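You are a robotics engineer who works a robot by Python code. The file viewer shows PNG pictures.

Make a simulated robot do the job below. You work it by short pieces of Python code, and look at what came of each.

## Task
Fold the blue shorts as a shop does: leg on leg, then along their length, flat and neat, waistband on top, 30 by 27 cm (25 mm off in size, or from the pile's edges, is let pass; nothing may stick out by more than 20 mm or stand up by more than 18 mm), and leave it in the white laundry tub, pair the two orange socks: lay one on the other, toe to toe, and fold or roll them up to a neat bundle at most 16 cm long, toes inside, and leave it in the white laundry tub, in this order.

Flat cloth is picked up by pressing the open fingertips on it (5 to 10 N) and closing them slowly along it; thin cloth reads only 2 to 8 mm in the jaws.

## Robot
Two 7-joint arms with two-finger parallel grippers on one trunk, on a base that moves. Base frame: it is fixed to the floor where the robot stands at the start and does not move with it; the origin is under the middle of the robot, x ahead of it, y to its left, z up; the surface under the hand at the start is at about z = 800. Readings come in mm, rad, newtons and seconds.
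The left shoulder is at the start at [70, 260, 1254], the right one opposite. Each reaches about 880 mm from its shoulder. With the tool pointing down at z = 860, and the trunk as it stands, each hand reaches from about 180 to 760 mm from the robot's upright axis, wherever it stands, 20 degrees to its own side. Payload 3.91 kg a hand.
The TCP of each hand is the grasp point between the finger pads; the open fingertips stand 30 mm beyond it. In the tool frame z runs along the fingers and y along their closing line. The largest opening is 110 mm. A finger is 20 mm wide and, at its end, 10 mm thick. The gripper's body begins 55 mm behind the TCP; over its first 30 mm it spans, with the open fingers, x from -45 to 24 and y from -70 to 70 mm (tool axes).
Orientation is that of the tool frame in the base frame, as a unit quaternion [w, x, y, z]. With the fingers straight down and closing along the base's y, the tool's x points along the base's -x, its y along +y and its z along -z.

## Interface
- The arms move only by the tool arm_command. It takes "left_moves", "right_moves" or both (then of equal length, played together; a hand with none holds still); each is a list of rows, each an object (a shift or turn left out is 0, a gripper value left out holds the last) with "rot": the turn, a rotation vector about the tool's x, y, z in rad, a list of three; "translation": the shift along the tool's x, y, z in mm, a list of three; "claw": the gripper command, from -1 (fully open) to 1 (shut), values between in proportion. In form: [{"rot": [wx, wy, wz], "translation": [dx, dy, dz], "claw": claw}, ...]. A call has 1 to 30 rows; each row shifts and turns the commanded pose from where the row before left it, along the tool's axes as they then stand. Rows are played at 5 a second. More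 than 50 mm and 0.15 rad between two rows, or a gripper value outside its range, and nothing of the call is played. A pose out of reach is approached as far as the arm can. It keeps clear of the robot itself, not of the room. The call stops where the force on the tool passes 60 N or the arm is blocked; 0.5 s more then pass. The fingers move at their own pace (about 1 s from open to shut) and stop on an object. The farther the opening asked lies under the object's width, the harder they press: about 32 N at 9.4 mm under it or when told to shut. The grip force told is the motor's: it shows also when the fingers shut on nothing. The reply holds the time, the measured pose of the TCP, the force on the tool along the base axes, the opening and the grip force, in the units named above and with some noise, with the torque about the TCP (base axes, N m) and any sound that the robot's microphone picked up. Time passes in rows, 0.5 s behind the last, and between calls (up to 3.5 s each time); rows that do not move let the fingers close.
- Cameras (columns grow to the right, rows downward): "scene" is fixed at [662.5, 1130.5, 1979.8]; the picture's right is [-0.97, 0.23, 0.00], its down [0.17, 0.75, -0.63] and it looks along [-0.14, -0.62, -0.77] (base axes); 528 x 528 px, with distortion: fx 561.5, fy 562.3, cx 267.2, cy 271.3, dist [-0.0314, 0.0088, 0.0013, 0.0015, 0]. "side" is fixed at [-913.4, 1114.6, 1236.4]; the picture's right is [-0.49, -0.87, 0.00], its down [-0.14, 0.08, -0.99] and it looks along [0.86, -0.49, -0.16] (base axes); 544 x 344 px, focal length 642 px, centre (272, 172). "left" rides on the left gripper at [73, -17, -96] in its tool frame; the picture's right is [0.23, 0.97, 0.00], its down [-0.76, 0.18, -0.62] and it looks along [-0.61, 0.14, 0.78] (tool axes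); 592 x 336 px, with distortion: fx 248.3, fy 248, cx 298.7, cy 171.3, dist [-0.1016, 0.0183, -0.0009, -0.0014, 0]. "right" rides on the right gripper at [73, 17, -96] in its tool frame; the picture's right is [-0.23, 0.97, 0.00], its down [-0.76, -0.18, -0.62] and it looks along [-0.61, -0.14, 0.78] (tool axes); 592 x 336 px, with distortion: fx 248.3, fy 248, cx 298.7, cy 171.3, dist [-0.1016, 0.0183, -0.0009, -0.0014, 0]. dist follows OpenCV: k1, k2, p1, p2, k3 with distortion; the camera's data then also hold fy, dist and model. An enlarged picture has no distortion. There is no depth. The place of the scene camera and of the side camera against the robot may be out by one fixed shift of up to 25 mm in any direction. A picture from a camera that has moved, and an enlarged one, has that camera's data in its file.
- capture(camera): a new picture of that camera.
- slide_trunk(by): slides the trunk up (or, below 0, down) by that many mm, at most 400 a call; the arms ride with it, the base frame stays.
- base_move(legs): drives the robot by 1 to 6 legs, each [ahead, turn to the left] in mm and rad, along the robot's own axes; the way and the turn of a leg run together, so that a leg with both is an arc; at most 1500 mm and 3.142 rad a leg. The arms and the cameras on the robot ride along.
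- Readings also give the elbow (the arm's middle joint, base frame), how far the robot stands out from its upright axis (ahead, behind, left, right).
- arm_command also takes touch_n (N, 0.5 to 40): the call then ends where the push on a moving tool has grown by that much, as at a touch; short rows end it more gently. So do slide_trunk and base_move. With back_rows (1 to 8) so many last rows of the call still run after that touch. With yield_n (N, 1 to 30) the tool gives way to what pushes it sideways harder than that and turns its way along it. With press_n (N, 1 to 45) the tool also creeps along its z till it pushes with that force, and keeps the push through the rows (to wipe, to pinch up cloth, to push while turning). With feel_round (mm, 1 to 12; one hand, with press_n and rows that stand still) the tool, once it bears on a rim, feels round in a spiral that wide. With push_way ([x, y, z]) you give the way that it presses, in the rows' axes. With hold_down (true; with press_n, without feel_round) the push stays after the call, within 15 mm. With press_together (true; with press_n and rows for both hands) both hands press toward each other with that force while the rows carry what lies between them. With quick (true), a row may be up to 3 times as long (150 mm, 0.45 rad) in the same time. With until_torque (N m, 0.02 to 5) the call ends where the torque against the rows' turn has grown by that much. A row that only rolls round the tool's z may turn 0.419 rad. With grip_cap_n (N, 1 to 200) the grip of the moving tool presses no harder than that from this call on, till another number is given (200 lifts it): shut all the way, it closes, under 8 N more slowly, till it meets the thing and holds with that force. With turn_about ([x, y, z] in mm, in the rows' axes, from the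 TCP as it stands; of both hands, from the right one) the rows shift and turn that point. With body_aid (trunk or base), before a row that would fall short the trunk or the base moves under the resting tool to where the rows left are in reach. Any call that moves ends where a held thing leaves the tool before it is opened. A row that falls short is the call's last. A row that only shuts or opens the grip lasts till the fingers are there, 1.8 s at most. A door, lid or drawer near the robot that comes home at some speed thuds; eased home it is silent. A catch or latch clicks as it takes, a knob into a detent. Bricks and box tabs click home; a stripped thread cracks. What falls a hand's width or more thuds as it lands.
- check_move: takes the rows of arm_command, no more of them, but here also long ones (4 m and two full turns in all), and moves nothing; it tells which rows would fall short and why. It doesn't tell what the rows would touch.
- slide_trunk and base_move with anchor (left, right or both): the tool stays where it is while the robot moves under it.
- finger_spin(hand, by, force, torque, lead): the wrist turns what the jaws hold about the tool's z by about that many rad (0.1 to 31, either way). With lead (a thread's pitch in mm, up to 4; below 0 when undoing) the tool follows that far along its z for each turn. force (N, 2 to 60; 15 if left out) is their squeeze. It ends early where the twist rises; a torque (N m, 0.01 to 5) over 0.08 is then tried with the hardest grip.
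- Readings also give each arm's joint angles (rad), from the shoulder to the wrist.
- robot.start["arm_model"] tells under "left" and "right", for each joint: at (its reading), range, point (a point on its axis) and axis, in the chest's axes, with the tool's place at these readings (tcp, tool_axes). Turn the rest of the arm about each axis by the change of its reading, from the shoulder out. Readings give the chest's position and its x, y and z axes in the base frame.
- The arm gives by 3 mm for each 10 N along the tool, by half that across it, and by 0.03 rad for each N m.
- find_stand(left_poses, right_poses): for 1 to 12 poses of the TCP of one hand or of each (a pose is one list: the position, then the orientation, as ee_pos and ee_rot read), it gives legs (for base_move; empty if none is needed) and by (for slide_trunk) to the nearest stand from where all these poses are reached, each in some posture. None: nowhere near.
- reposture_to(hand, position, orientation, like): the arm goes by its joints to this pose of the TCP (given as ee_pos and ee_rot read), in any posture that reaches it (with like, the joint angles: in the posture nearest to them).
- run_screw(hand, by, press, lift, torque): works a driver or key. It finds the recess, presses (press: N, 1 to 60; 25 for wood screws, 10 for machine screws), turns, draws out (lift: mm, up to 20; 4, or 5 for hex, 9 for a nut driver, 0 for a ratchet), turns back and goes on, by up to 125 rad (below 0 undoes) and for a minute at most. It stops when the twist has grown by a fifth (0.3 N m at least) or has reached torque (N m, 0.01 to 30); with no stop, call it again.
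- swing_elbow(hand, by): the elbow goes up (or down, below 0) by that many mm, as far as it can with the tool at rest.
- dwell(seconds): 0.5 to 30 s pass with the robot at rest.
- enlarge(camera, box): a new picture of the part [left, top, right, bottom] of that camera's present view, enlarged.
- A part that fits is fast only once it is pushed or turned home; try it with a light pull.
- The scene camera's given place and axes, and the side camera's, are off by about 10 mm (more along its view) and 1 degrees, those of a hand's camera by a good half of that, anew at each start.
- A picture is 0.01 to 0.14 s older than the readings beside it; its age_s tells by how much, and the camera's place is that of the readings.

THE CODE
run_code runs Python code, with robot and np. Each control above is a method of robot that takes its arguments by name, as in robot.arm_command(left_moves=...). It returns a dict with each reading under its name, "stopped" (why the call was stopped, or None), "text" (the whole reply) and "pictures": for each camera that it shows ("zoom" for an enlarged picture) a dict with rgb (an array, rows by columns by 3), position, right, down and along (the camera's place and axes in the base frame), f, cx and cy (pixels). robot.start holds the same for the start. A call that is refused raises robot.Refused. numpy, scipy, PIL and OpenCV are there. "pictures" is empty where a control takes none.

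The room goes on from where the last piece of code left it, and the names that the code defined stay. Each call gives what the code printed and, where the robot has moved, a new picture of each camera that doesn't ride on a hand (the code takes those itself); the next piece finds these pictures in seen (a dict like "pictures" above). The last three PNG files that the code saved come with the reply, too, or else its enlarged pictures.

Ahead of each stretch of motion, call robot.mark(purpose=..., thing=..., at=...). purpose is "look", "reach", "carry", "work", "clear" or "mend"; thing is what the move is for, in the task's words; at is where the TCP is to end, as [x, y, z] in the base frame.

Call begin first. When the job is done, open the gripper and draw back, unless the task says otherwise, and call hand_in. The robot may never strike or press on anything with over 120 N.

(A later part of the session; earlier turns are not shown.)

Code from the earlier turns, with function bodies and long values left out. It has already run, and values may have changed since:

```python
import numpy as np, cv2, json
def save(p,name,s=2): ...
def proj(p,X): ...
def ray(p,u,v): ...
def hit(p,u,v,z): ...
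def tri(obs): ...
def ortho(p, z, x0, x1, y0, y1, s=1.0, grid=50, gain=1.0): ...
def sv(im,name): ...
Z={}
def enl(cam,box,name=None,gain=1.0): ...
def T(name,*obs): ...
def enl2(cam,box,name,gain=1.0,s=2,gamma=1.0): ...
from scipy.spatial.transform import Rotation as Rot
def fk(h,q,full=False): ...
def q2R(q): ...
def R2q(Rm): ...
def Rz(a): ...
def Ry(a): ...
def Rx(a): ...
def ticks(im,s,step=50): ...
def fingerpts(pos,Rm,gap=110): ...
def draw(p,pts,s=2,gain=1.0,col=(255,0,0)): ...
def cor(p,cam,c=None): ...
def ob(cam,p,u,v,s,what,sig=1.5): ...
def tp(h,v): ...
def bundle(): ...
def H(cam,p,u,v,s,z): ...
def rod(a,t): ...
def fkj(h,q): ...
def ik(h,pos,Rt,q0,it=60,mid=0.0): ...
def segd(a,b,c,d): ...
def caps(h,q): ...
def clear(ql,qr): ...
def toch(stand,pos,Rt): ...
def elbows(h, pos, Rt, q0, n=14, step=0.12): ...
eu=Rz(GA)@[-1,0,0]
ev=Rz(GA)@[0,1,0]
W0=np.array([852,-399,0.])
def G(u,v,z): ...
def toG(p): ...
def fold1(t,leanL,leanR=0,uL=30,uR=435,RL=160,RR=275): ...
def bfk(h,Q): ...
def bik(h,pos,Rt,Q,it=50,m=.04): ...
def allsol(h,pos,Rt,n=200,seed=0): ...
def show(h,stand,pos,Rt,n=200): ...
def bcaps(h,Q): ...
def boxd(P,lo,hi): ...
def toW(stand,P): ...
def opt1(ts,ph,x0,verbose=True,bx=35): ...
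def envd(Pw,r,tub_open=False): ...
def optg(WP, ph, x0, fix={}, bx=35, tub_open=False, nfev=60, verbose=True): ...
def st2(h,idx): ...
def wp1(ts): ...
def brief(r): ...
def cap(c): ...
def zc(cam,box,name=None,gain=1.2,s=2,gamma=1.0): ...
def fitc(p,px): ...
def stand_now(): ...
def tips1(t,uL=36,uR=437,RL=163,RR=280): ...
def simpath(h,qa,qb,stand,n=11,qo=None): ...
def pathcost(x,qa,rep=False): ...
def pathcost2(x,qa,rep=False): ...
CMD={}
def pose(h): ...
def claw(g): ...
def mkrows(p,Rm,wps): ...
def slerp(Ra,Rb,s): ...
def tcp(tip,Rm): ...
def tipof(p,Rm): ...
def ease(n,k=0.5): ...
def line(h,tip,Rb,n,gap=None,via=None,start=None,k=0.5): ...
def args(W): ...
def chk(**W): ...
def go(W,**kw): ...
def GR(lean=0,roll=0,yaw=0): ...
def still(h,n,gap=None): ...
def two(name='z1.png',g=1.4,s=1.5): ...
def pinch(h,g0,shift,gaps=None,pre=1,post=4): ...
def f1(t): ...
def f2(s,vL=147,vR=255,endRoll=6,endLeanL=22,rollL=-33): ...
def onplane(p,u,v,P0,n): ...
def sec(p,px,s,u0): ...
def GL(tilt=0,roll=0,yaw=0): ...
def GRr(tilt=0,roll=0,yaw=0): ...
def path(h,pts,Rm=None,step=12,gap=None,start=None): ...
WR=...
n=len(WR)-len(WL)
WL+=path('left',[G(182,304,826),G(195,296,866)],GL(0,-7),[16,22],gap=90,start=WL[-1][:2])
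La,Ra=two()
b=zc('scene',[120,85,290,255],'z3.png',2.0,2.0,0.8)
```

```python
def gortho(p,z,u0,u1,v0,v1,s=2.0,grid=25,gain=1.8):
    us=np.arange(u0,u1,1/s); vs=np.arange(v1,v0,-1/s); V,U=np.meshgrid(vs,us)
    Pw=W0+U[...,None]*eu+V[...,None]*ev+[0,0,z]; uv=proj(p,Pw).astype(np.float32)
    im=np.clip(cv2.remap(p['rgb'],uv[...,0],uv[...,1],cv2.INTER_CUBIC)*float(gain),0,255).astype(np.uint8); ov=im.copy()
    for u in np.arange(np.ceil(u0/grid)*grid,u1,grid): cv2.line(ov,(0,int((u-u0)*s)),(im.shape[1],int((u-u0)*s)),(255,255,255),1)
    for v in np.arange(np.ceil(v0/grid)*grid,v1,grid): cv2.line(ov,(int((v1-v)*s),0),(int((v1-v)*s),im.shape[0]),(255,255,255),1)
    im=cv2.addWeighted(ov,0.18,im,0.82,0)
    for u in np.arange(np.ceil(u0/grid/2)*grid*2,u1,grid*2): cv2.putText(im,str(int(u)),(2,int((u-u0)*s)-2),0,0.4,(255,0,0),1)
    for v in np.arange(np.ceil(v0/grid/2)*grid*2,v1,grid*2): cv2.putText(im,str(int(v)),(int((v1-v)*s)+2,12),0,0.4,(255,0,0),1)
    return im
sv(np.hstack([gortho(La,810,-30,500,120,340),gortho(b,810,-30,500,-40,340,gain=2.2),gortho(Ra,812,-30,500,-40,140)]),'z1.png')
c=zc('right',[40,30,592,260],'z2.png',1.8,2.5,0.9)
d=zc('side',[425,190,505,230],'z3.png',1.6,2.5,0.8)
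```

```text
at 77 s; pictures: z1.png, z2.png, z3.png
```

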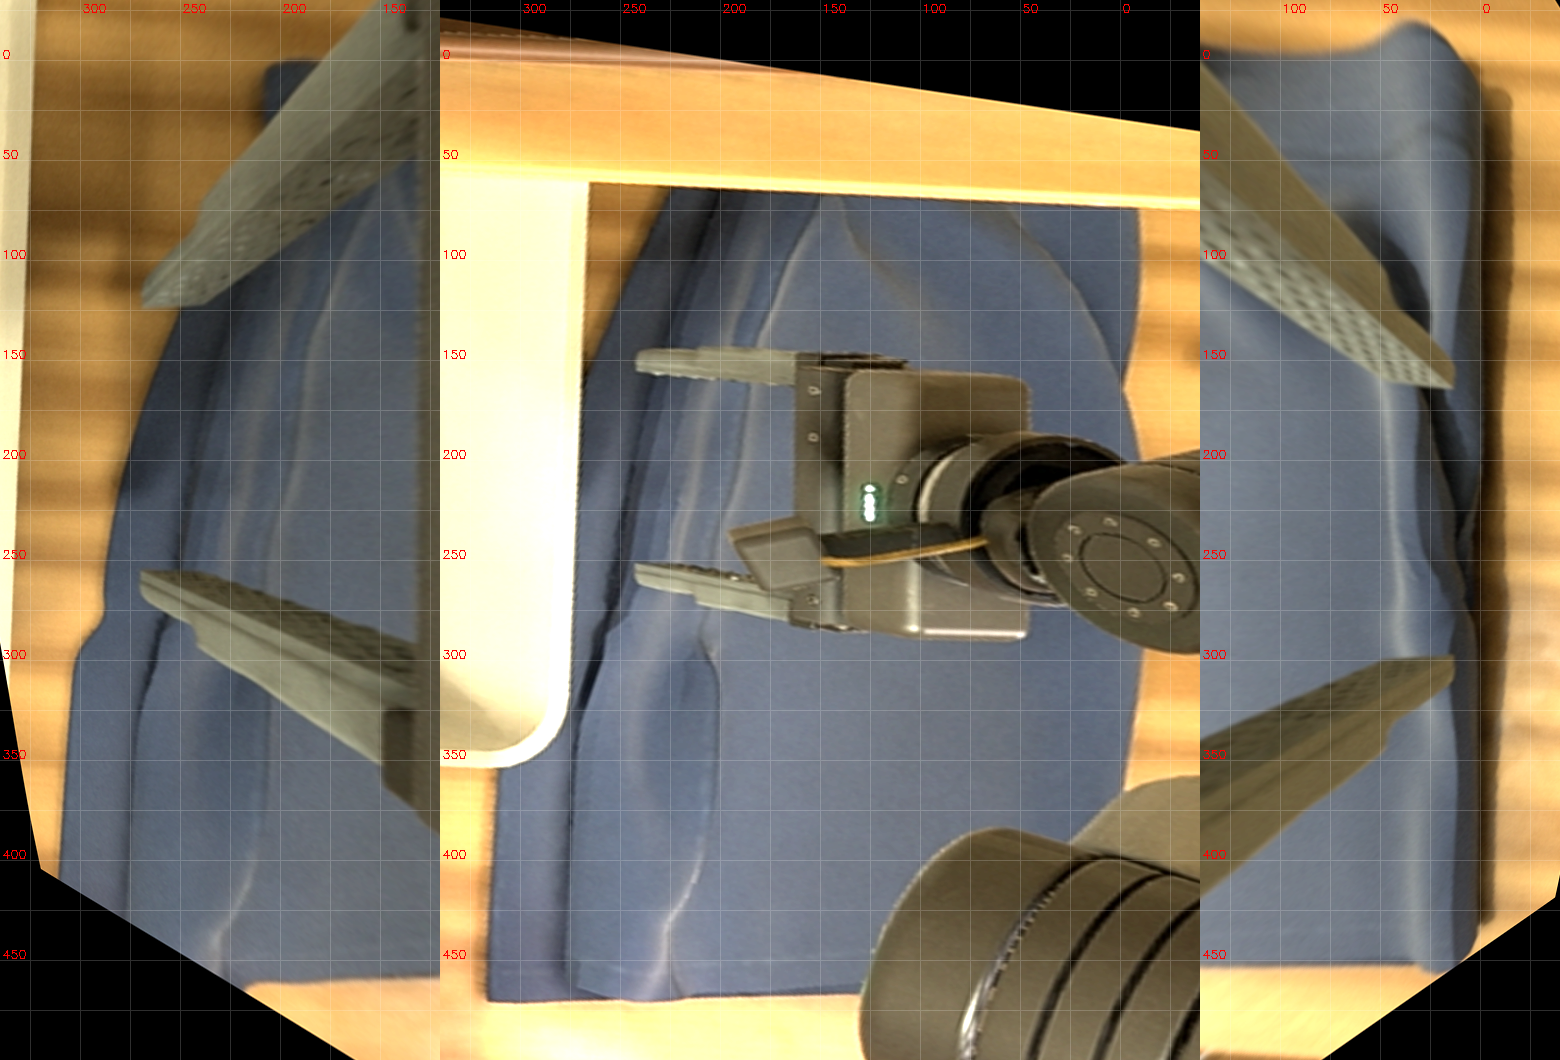

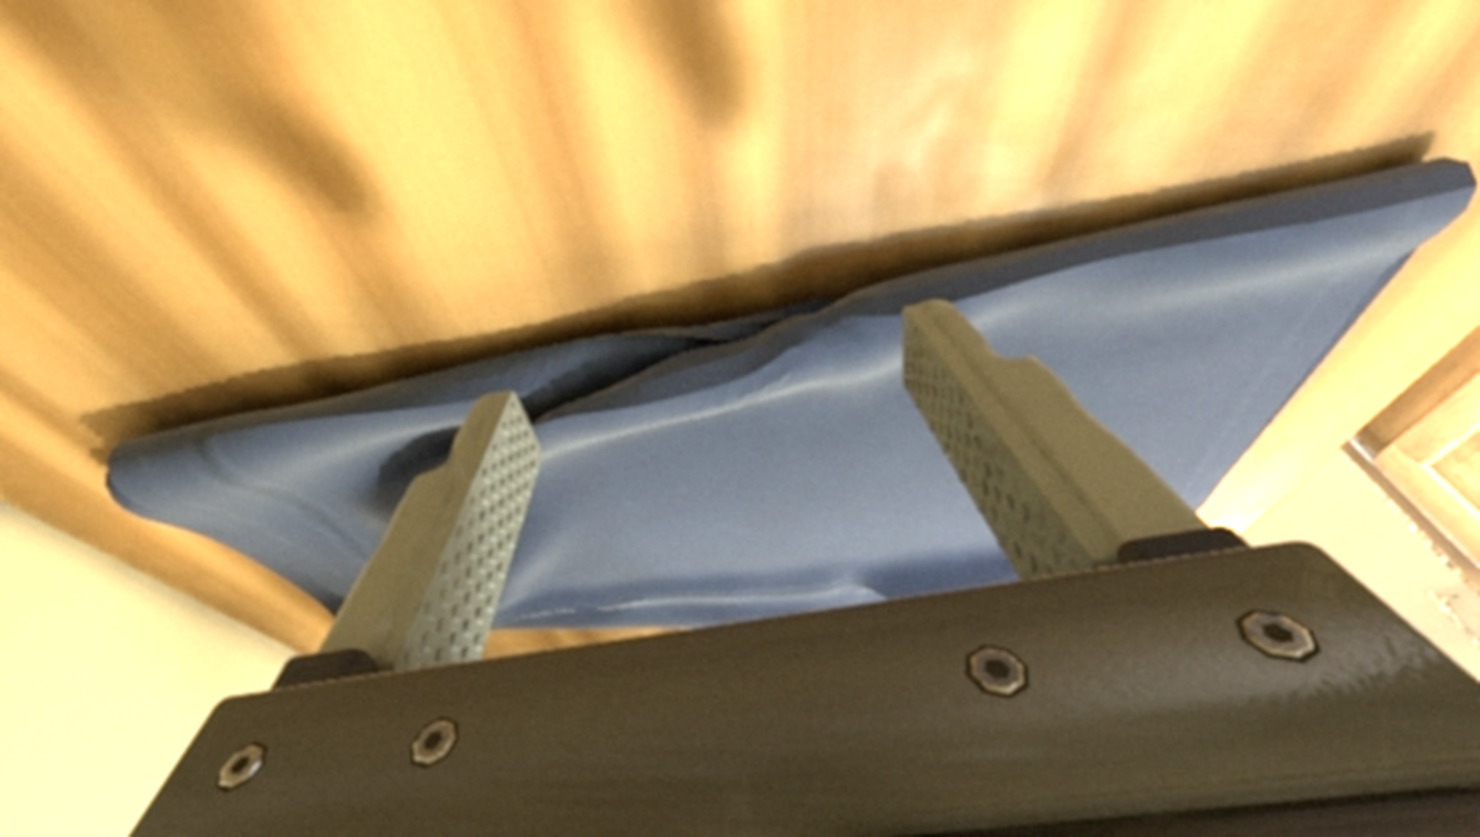

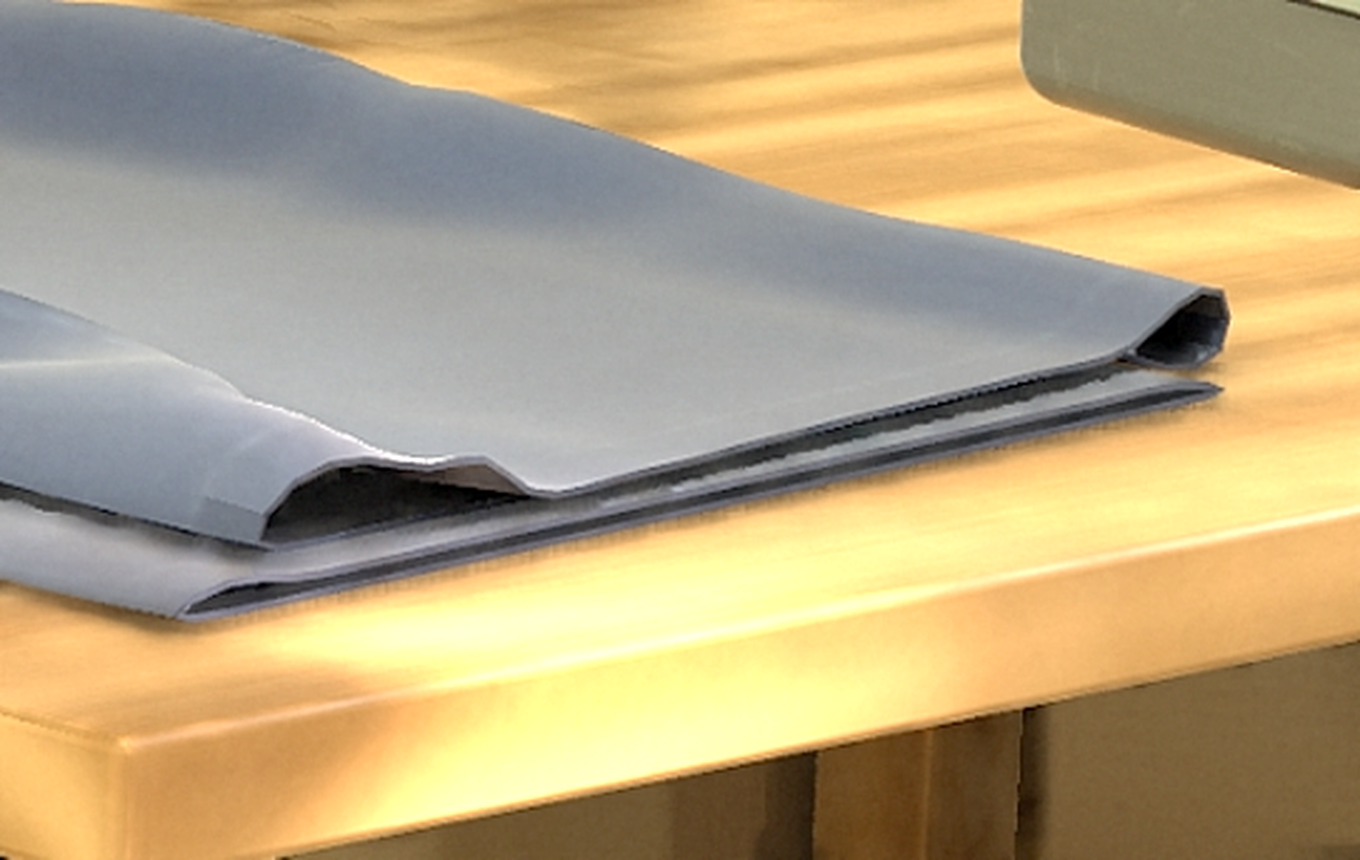

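```python
def contrast(p,name,s=2.5,lo=None,hi=None):
    im=p['rgb'].astype(float); m=(im[...,2]>im[...,0]+3); g=im.mean(2)
    l,h=np.percentile(g[m],[1,99.5]); o=np.clip((g-l)/(h-l),0,1)*255
    o=np.stack([o]*3,-1); o[~m]=im[~m]*0.6
    save(o.astype(np.uint8),name,s)
def avgz(cam,box,n=4):
    ps=[zc(cam,box) for i in range(n)]; p=ps[0]; p['rgb']=np.mean([q['rgb'] for q in ps],0); return p
c=avgz('left',[0,10,230,180]); contrast(c,'z1.png')
d=avgz('scene',[190,145,280,200]); contrast(d,'z2.png',2.4)
contrast(Z['r2'],'z3.png')
```

```text
at 77 s; pictures: z1.png, z2.png, z3.png
```

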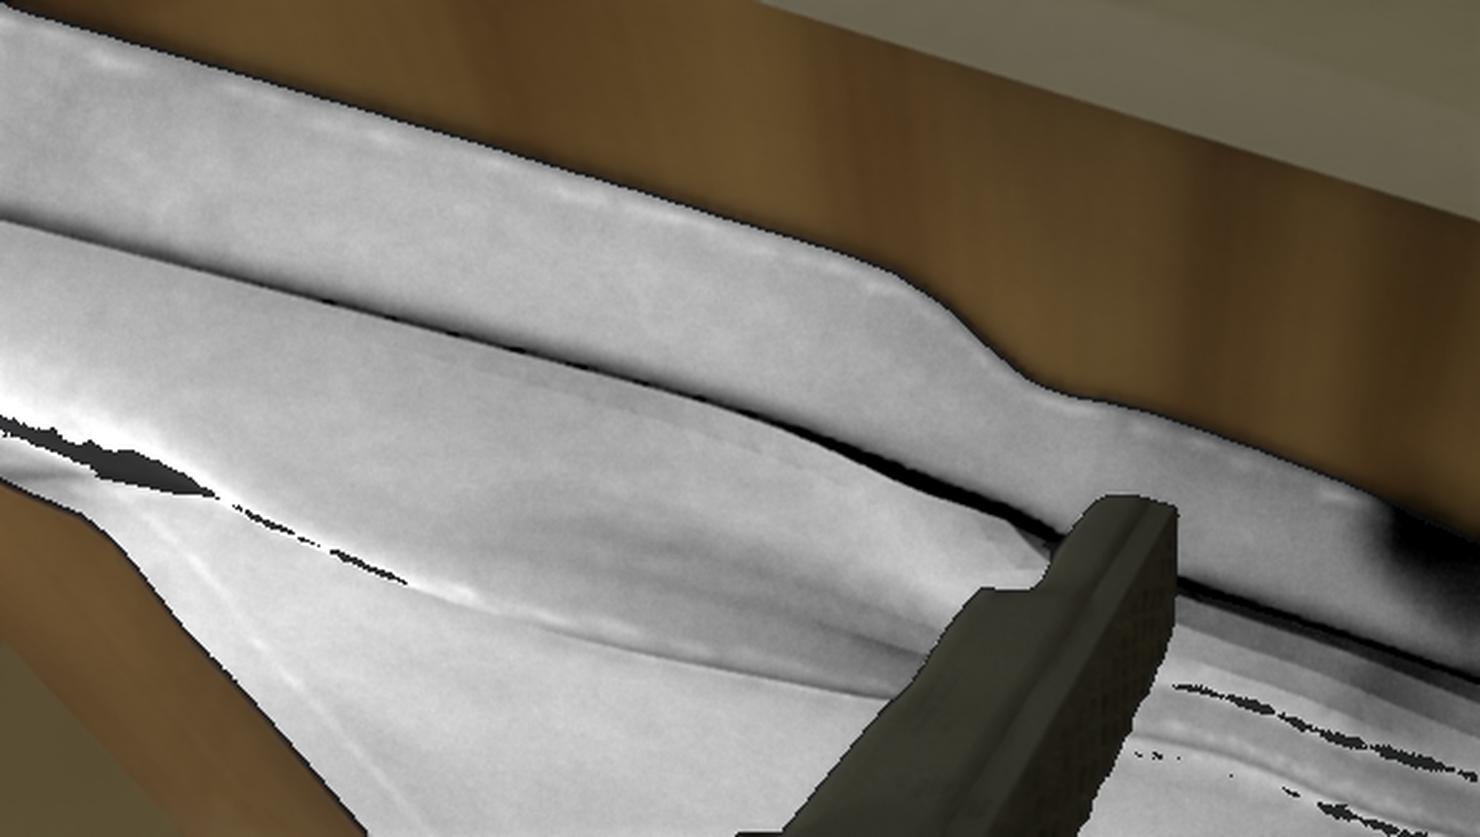

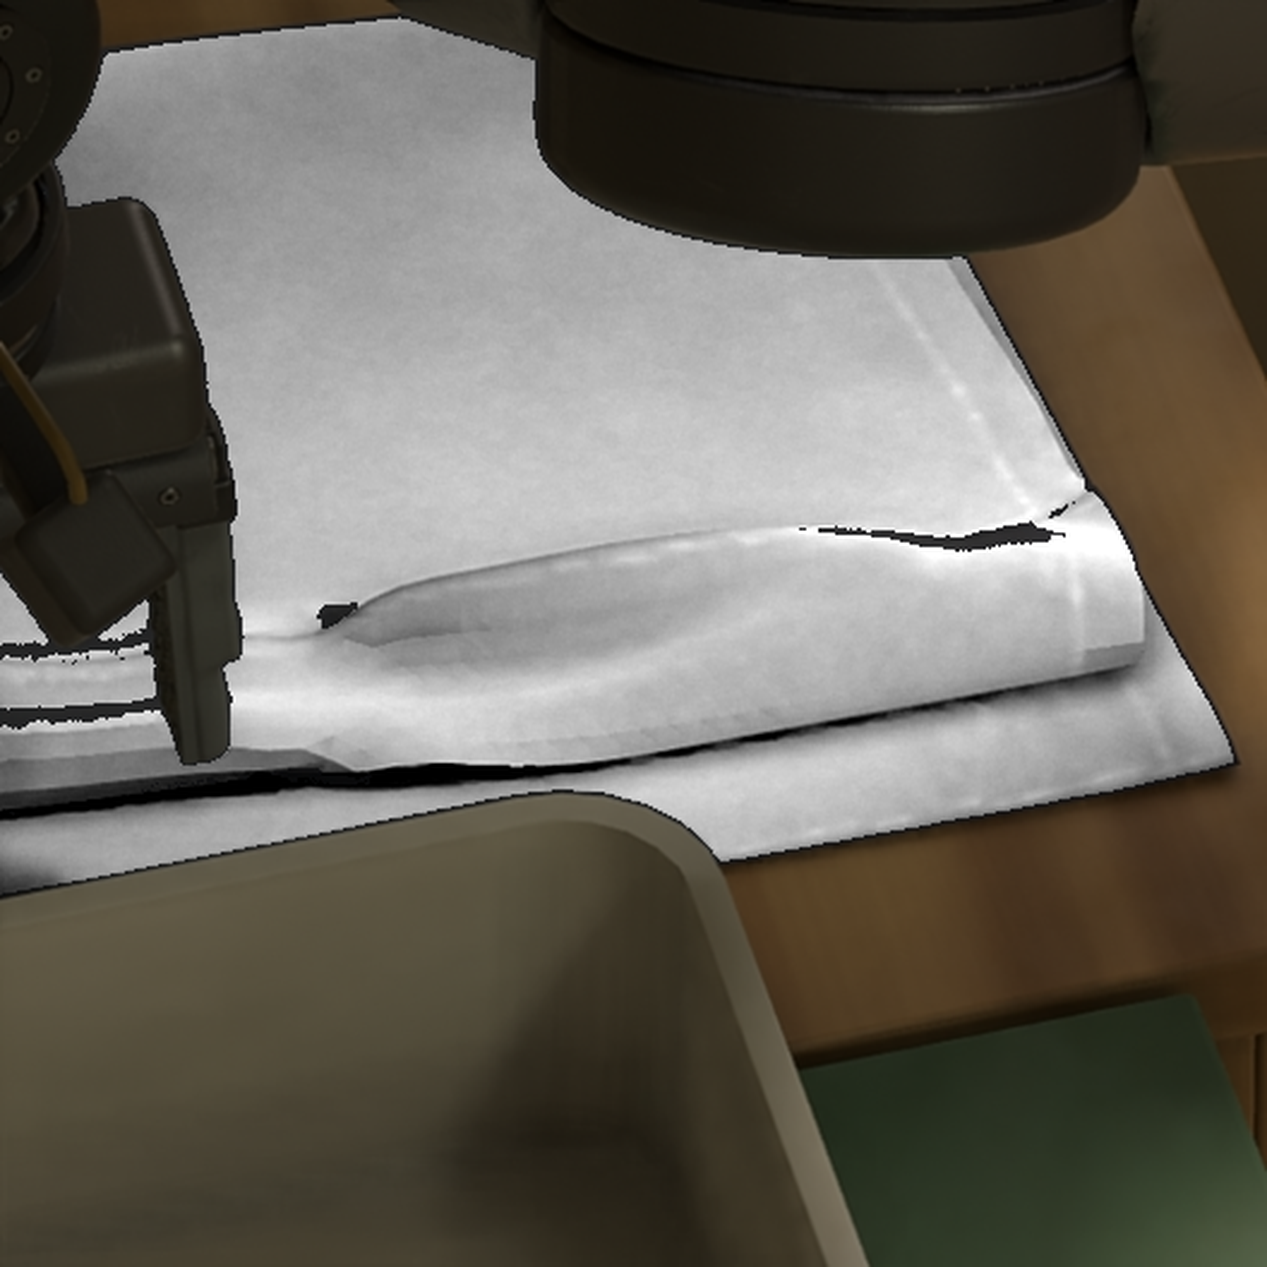

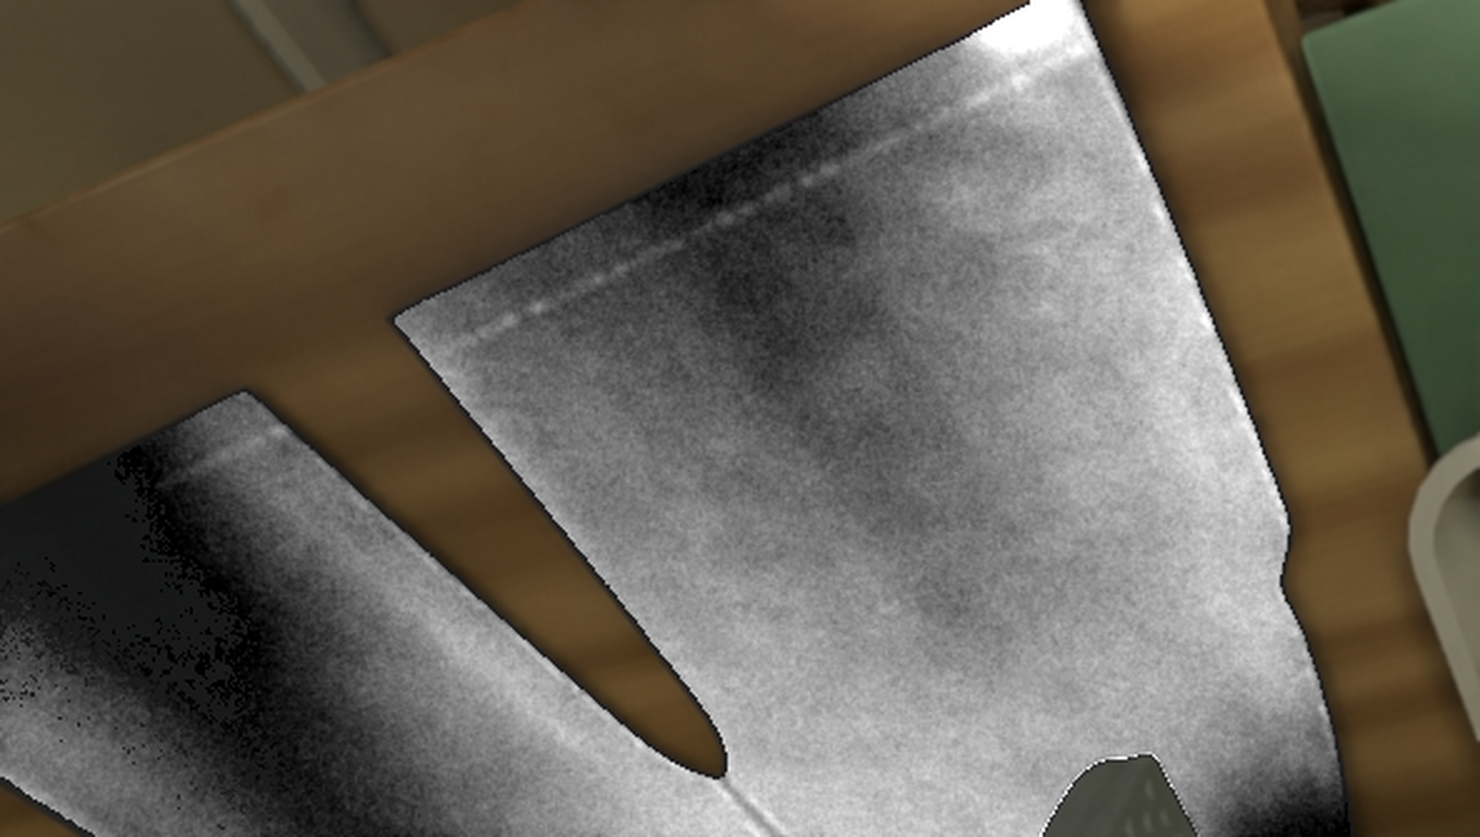

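```python
def gp(p,px,s,z): return [np.r_[toG(hit(p,(u+.5)/s-.5,(v+.5)/s-.5,z))].astype(int).tolist() for u,v in px]
for z in(818,826):
    print(z,gp(c,[(330,555),(450,600),(600,645),(750,678),(880,697),(1220,750),(1330,790)],2.5,z),gp(d,[(1090,492),(900,530),(700,535),(500,565),(380,597),(100,655)],2.4,z))
e=avgz('left',[200,100,460,240]); contrast(e,'z1.png')
RLs=GR(15,-8,-18); RRs=GR(0,4,0)
WL=line('left',G(100,182,850),RLs,16,gap=46); WR=line('right',G(405,228,850),RRs,16,gap=46,via=G(380,60,880))
WL+=path('left',[G(100,182,810),G(100,215,850),G(100,240,818)],RLs,15,start=WL[-1][:2]); 
WR+=path('right',[G(405,228,810),G(405,265,850),G(405,296,818)],GR(0,12),15,start=WR[-1][:2]); n=min(len(WL),len(WR)); print(len(WL),len(WR))
WL+=[WL[-1]]*(len(WR)-len(WL)); WR+=[WR[-1]]*(len(WL)-len(WR))
chk(left=WL,right=WR)
```

```text
818 [[410, 226], [393, 220], [368, 214], [340, 212], [314, 213], [243, 215], [218, 209]] [[465, 229], [421, 228], [378, 215], [333, 211], [305, 212], [241, 211]]
826 [[401, 234], [384, 228], [360, 223], [334, 221], [309, 222], [242, 223], [218, 217]] [[462, 238], [418, 237], [376, 224], [331, 220], [303, 222], [240, 220]]
26 26
left_moves 26 max step 13.5 0.147
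right_moves 26 max step 23.8 0.123
every row is in reach
at 77 s; pictures: scene, side, z1.png
```

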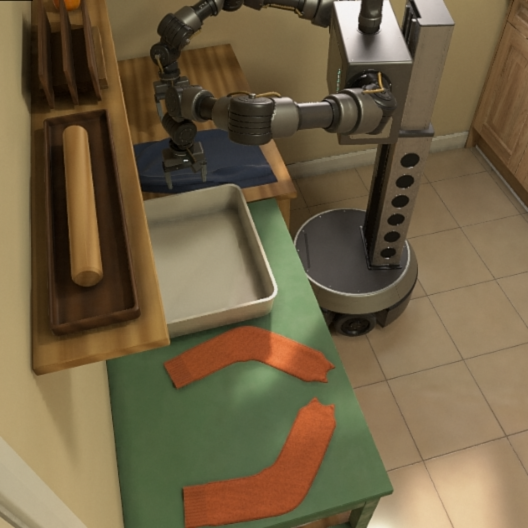

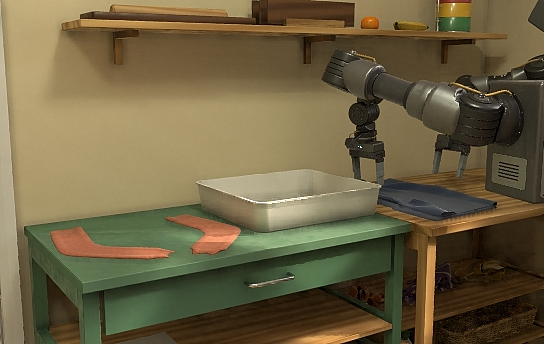

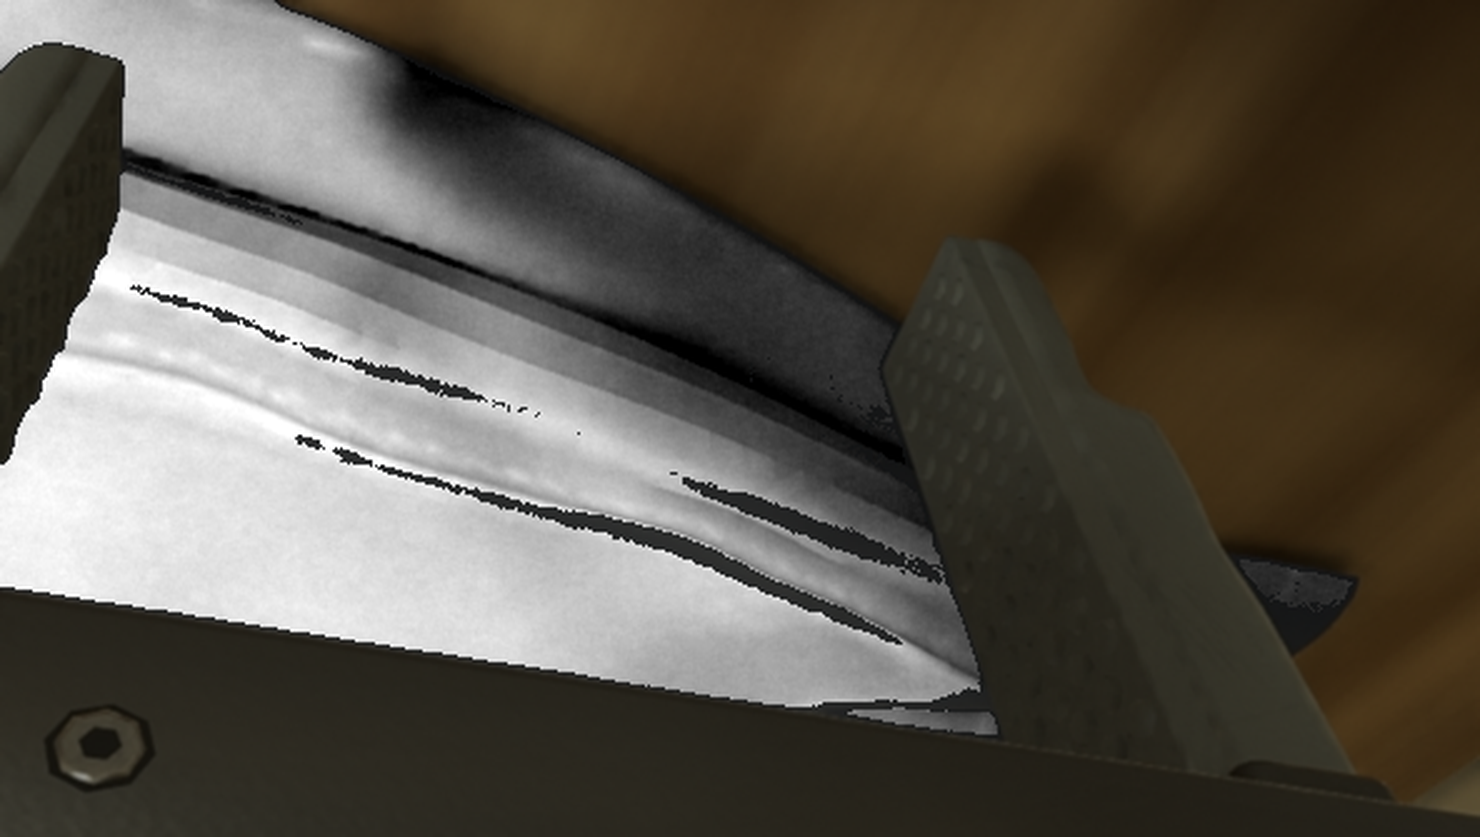

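```python
print(gp(e,[(200,385),(450,480),(690,530),(800,585),(900,635)],2.5,823))
RLs=GR(15,-4,-18); RRs=GR(0,1,0)
WL=line('left',G(105,188,848),RLs,17,gap=46,via=G(150,200,875)); WR=line('right',G(405,230,848),RRs,17,gap=46,via=G(380,60,880))
robot.mark(purpose='mend',thing='blue shorts, regrip the side seam',at=[float(v) for v in WR[-1][0]])
r=go({'left':WL,'right':WR})
La,Ra=two()
ca=avgz('left',[150,0,450,170],3); cb=avgz('right',[150,0,450,170],3)
def cg(p,*a,**k):
    q=dict(p); im=p['rgb'].astype(float); m=(im[...,2]>im[...,0]+3); g=im.mean(2); l,h=np.percentile(g[m],[1,99.5])
    o=np.stack([np.clip((g-l)/(h-l),0,1)*230]*3,-1); o[~m]=im[~m]*0.8; q['rgb']=o.astype(np.uint8); return gortho(q,*a,gain=1.0,**k)
sv(np.hstack([cg(ca,822,20,180,110,290,s=4),cg(cb,822,330,490,150,330,s=4)]),'z2.png')
```

```text
[[238, 218], [193, 205], [147, 202], [121, 192], [96, 181]]
t 81.4 stopped: None
left tip [ 729.6 -221.2  848.2] z [ 0.24 -0.12 -0.96] y [-0.22 -0.97  0.07] F [-0.2, 0.1, 0.3] gap 46.4 0.0 q [ 1.88  0.25 -2.19  1.24 -0.93  0.27 -0.52] elb [493.0, -23.0, 1200.0]
right tip [ 426.5 -207.   848.5] z [-0.    0.02 -1.  ] y [ 0.09 -1.   -0.02] F [0.2, -0.2, 0.0] gap 46.0 0.0 q [ 1.94 -0.36 -1.85  1.55 -1.14  0.35  0.1 ] elb [380.0, -437.0, 1218.0]
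base [10.7, -262.8, -0.18] chest [10.3, -267.8, 1102.8]
["left joints allow a turn about the tool's z of: [2.618, -3.84]", "right joints allow a turn about the tool's z of: [2.967, -0.873]", 'stops so far: 3']
at 81 s; pictures: scene, side, z1.png, z2.png
```

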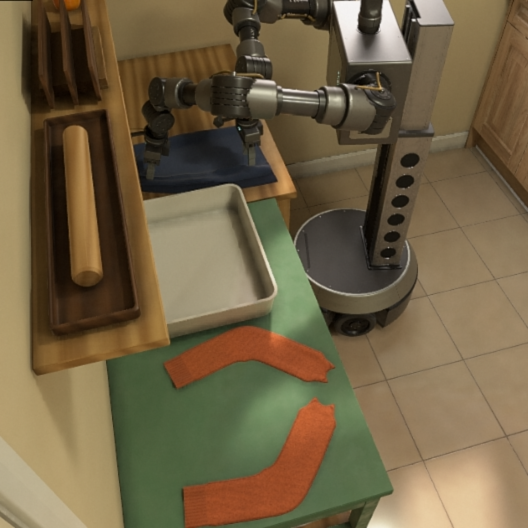

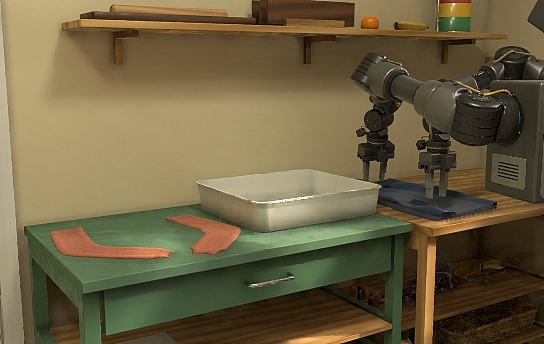

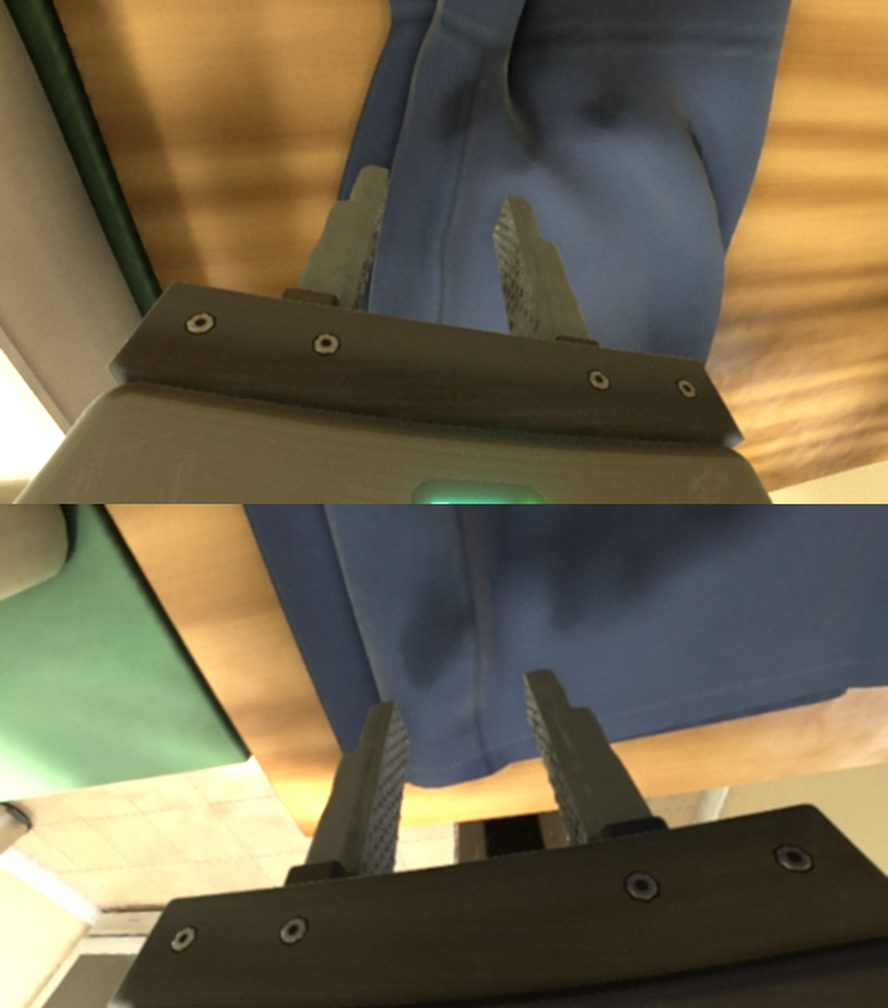

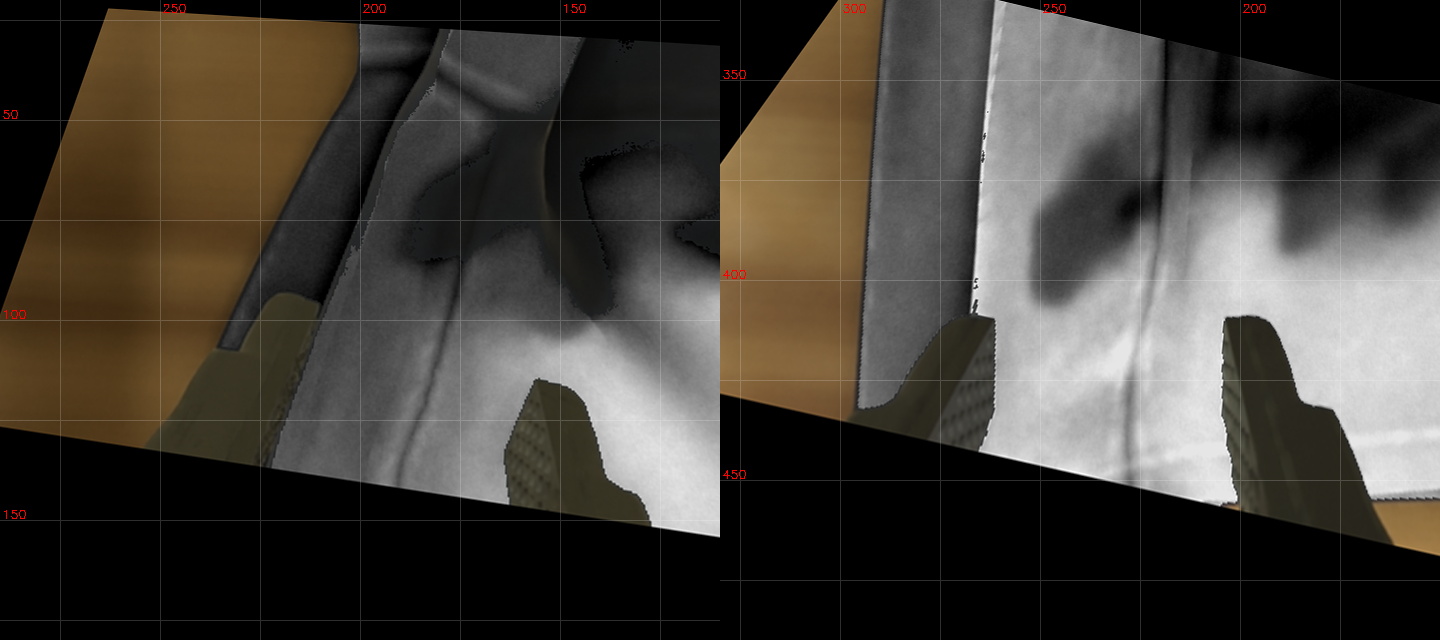

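```python
RLs=GR(15,0,-18); RRs=GR(0,0,0)
WL=line('left',G(104,180,811.5),RLs,6,gap=46); WR=line('right',G(405,224,809),RRs,6,gap=46)
r=go({'left':WL+[WL[-1]]*2,'right':WR+[WR[-1]]*2})
r=go({'left':pinch('left',46,[0,0,0],pre=0),'right':pinch('right',46,[0,0,0],pre=0)})
La,Ra=two()
a=zc('side',[370,165,500,235],'z2.png',1.6,2.5,0.8)
```

```text
t 83.0 stopped: None
left tip [ 731.2 -228.6  811.9] z [ 0.25 -0.06 -0.97] y [-0.22 -0.98  0.  ] F [-0.2, 0.4, 0.3] gap 46.4 0.0 q [ 1.8   0.19 -2.17  1.16 -0.98  0.2  -0.56] elb [499.0, -47.0, 1171.0]
right tip [ 427.9 -213.2  810.1] z [ 0.  0. -1.] y [ 0.09 -1.    0.  ] F [0.1, -0.3, 0.4] gap 46.0 0.1 q [ 1.86 -0.37 -1.92  1.54 -1.12  0.29  0.09] elb [387.0, -433.0, 1192.0]
base [10.7, -262.8, -0.18] chest [10.4, -267.5, 1104.0]
["left joints allow a turn about the tool's z of: [2.618, -3.84]", "right joints allow a turn about the tool's z of: [2.967, -0.698]", 'stops so far: 3']
t 106.0 stopped: None
left tip [ 731.9 -229.   811.8] z [ 0.25 -0.06 -0.97] y [-0.22 -0.98 -0.  ] F [-0.2, 0.0, -0.1] gap 2.0 27.5 q [ 1.79  0.18 -2.17  1.15 -0.99  0.2  -0.57] elb [499.0, -50.0, 1171.0]
right tip [ 427.3 -213.3  809.8] z [-0. -0. -1.] y [ 0.09 -1.    0.  ] F [0.5, 0.2, 0.0] gap 2.3 31.8 q [ 1.86 -0.37 -1.92  1.54 -1.12  0.29  0.09] elb [387.0, -433.0, 1192.0]
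base [10.6, -262.8, -0.18] chest [10.5, -267.5, 1103.9]
["left joints allow a turn about the tool's z of: [2.618, -3.84]", "right joints allow a turn about the tool's z of: [2.967, -0.698]", 'stops so far: 3']
at 106 s; pictures: scene, side, z1.png, z2.png
```

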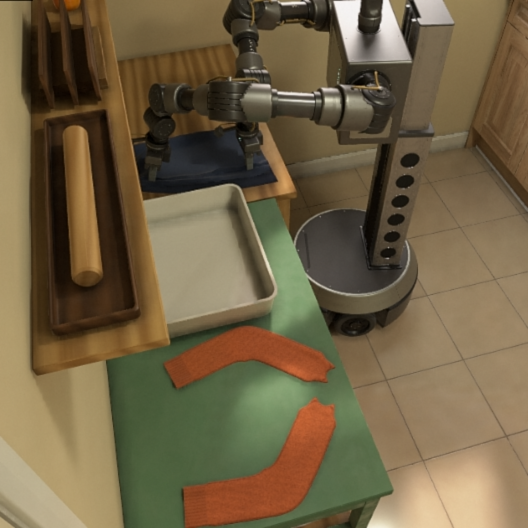

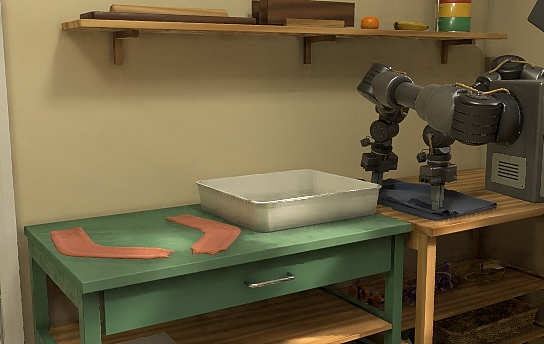

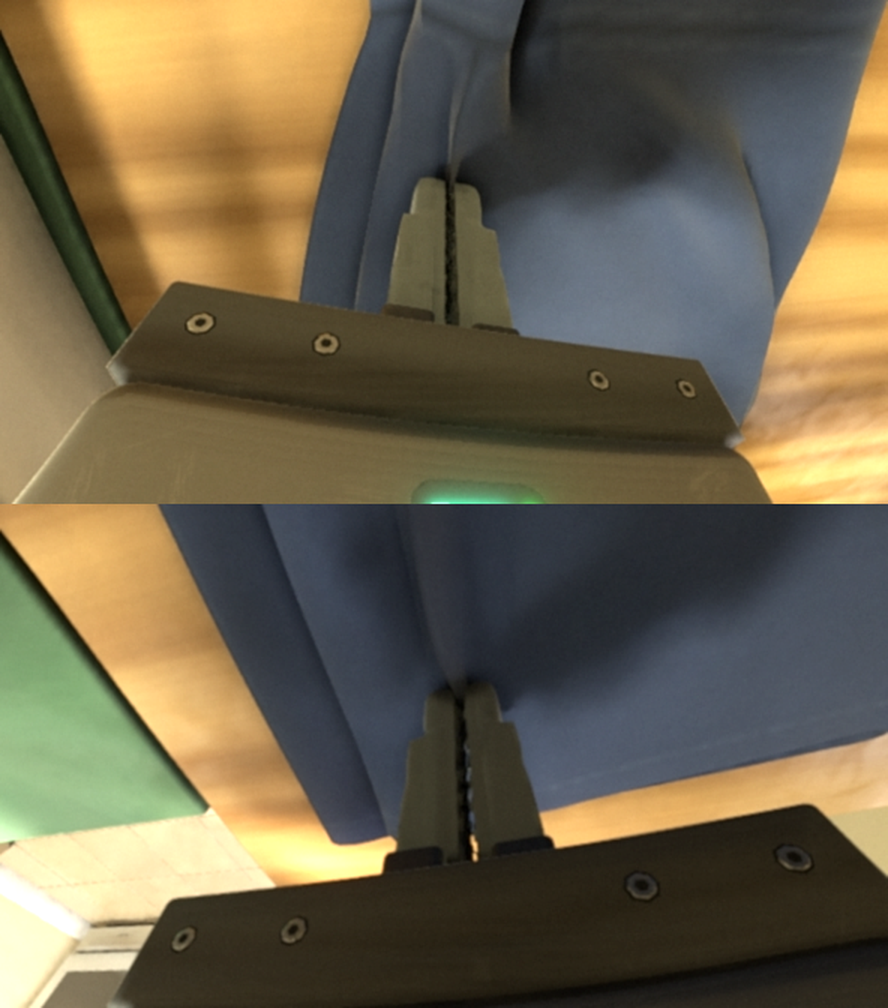

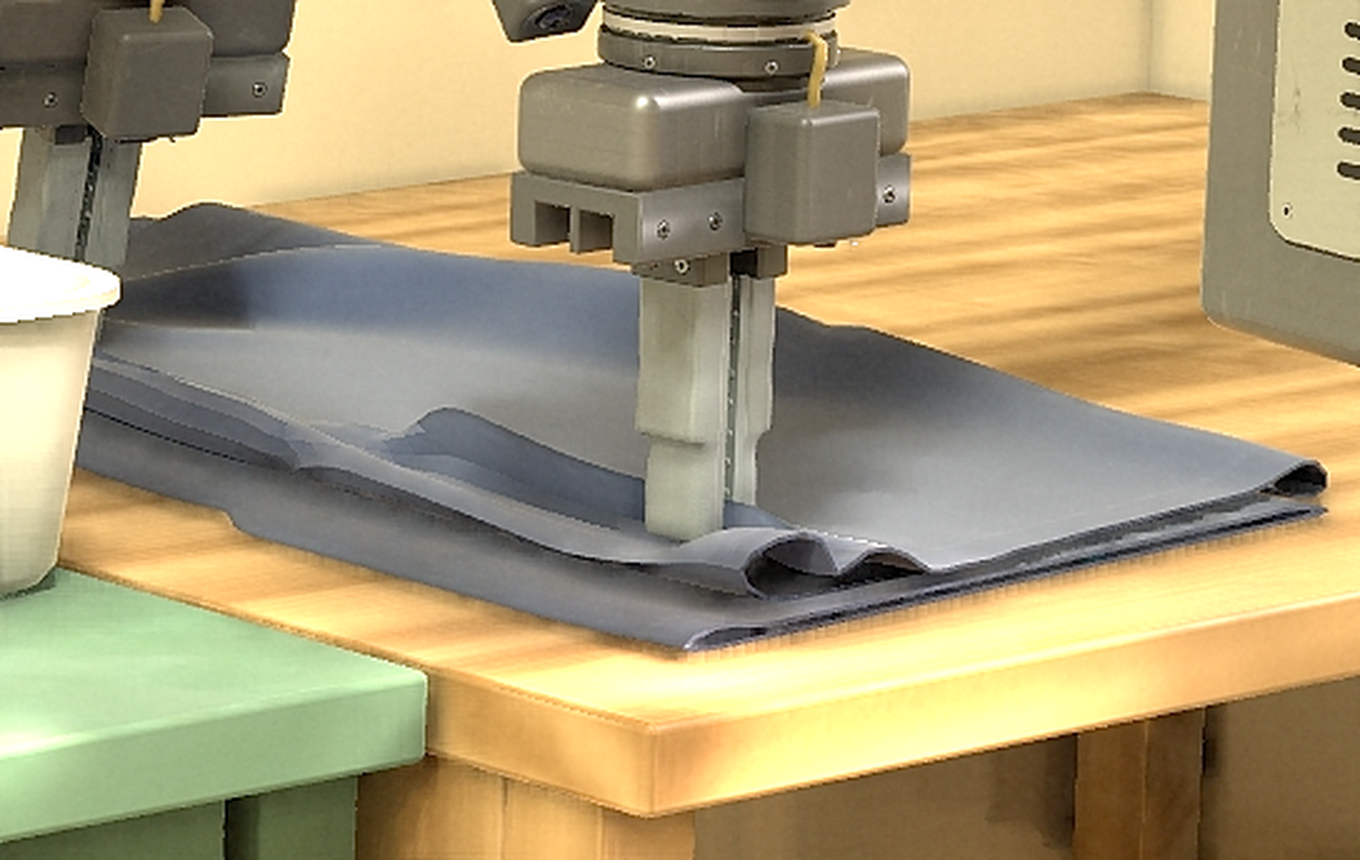

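```python
print({h:(np.round(tipof(*CMD[h]),1),np.round(tipof(*pose(h)),1)) for h in CMD})
def arc(h,a,b,hgt,Rb,n,gap=0):
    p,Ra=CMD.get(h,pose(h)); a=tipof(p,Ra); b=np.array(b,float); out=[]
    for s in ease(n,0.5):
        k=(1-np.cos(np.pi*s))/2; t=a+(b-a)*k+[0,0,hgt*np.sin(np.pi*s)]; Rm=slerp(Ra,Rb,k); out.append((tcp(t,Rm),Rm,gap))
    return out
RLe=GR(15,-28,-14); RRe=GR(0,12,0)
WL=arc('left',None,G(97,226,821),34,RLe,16); WR=arc('right',None,G(410,295,817),46,RRe,16)
chk(left=WL,right=WR)
```

```text
{'left': (array([ 731.5, -229.6,  811.5]), array([ 731.9, -229. ,  811.8])), 'right': (array([ 427.7, -214.1,  809. ]), array([ 427.3, -213.3,  809.8]))}
left_moves 16 max step 7.7 0.06
right_moves 16 max step 9.2 0.025
every row is in reach
at 106 s; pictures: scene, side
```

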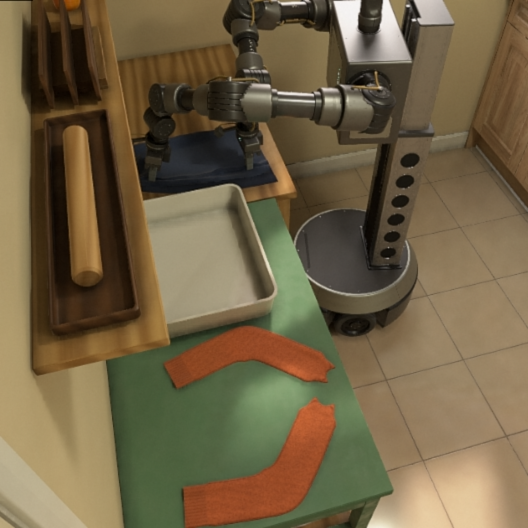

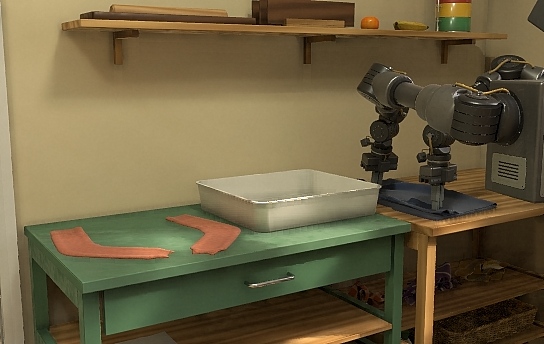

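```python
RLe=GR(15,-21,-14); RRe=GR(0,12,0)
WL=arc('left',None,G(97,226,820),34,RLe,16); WR=arc('right',None,G(410,295,817),46,RRe,16)
robot.mark(purpose='mend',thing='blue shorts, draw the side seam out to the lower edge',at=[float(v) for v in WR[-1][0]])
r=go({'left':WL,'right':WR})
La,Ra=two()
a=zc('side',[370,165,500,235],'z2.png',1.6,2.5,0.8)
b=zc('scene',[120,85,290,255],'z3.png',2.0,2.0,0.8)
```

```text
t 109.7 stopped: None
left tip [ 734.5 -182.6  819.9] z [ 0.2  -0.38 -0.9 ] y [-0.14 -0.92  0.36] F [0.0, 0.2, 0.1] gap 2.0 28.2 q [ 1.74  0.52 -2.02  1.29 -0.8   0.26 -0.6 ] elb [490.0, 73.0, 1148.0]
right tip [ 415.9 -142.9  818. ] z [-0.02  0.21 -0.98] y [ 0.09 -0.97 -0.21] F [0.6, -0.1, 0.4] gap 2.3 31.6 q [ 1.8  -0.38 -1.83  1.51 -1.02  0.22  0.1 ] elb [391.0, -432.0, 1173.0]
base [10.6, -262.8, -0.18] chest [10.7, -267.5, 1103.9]
["left joints allow a turn about the tool's z of: [2.618, -4.014]", "right joints allow a turn about the tool's z of: [2.967, -0.873]", 'stops so far: 3']
at 110 s; pictures: scene, side, z1.png, z2.png, z3.png
```

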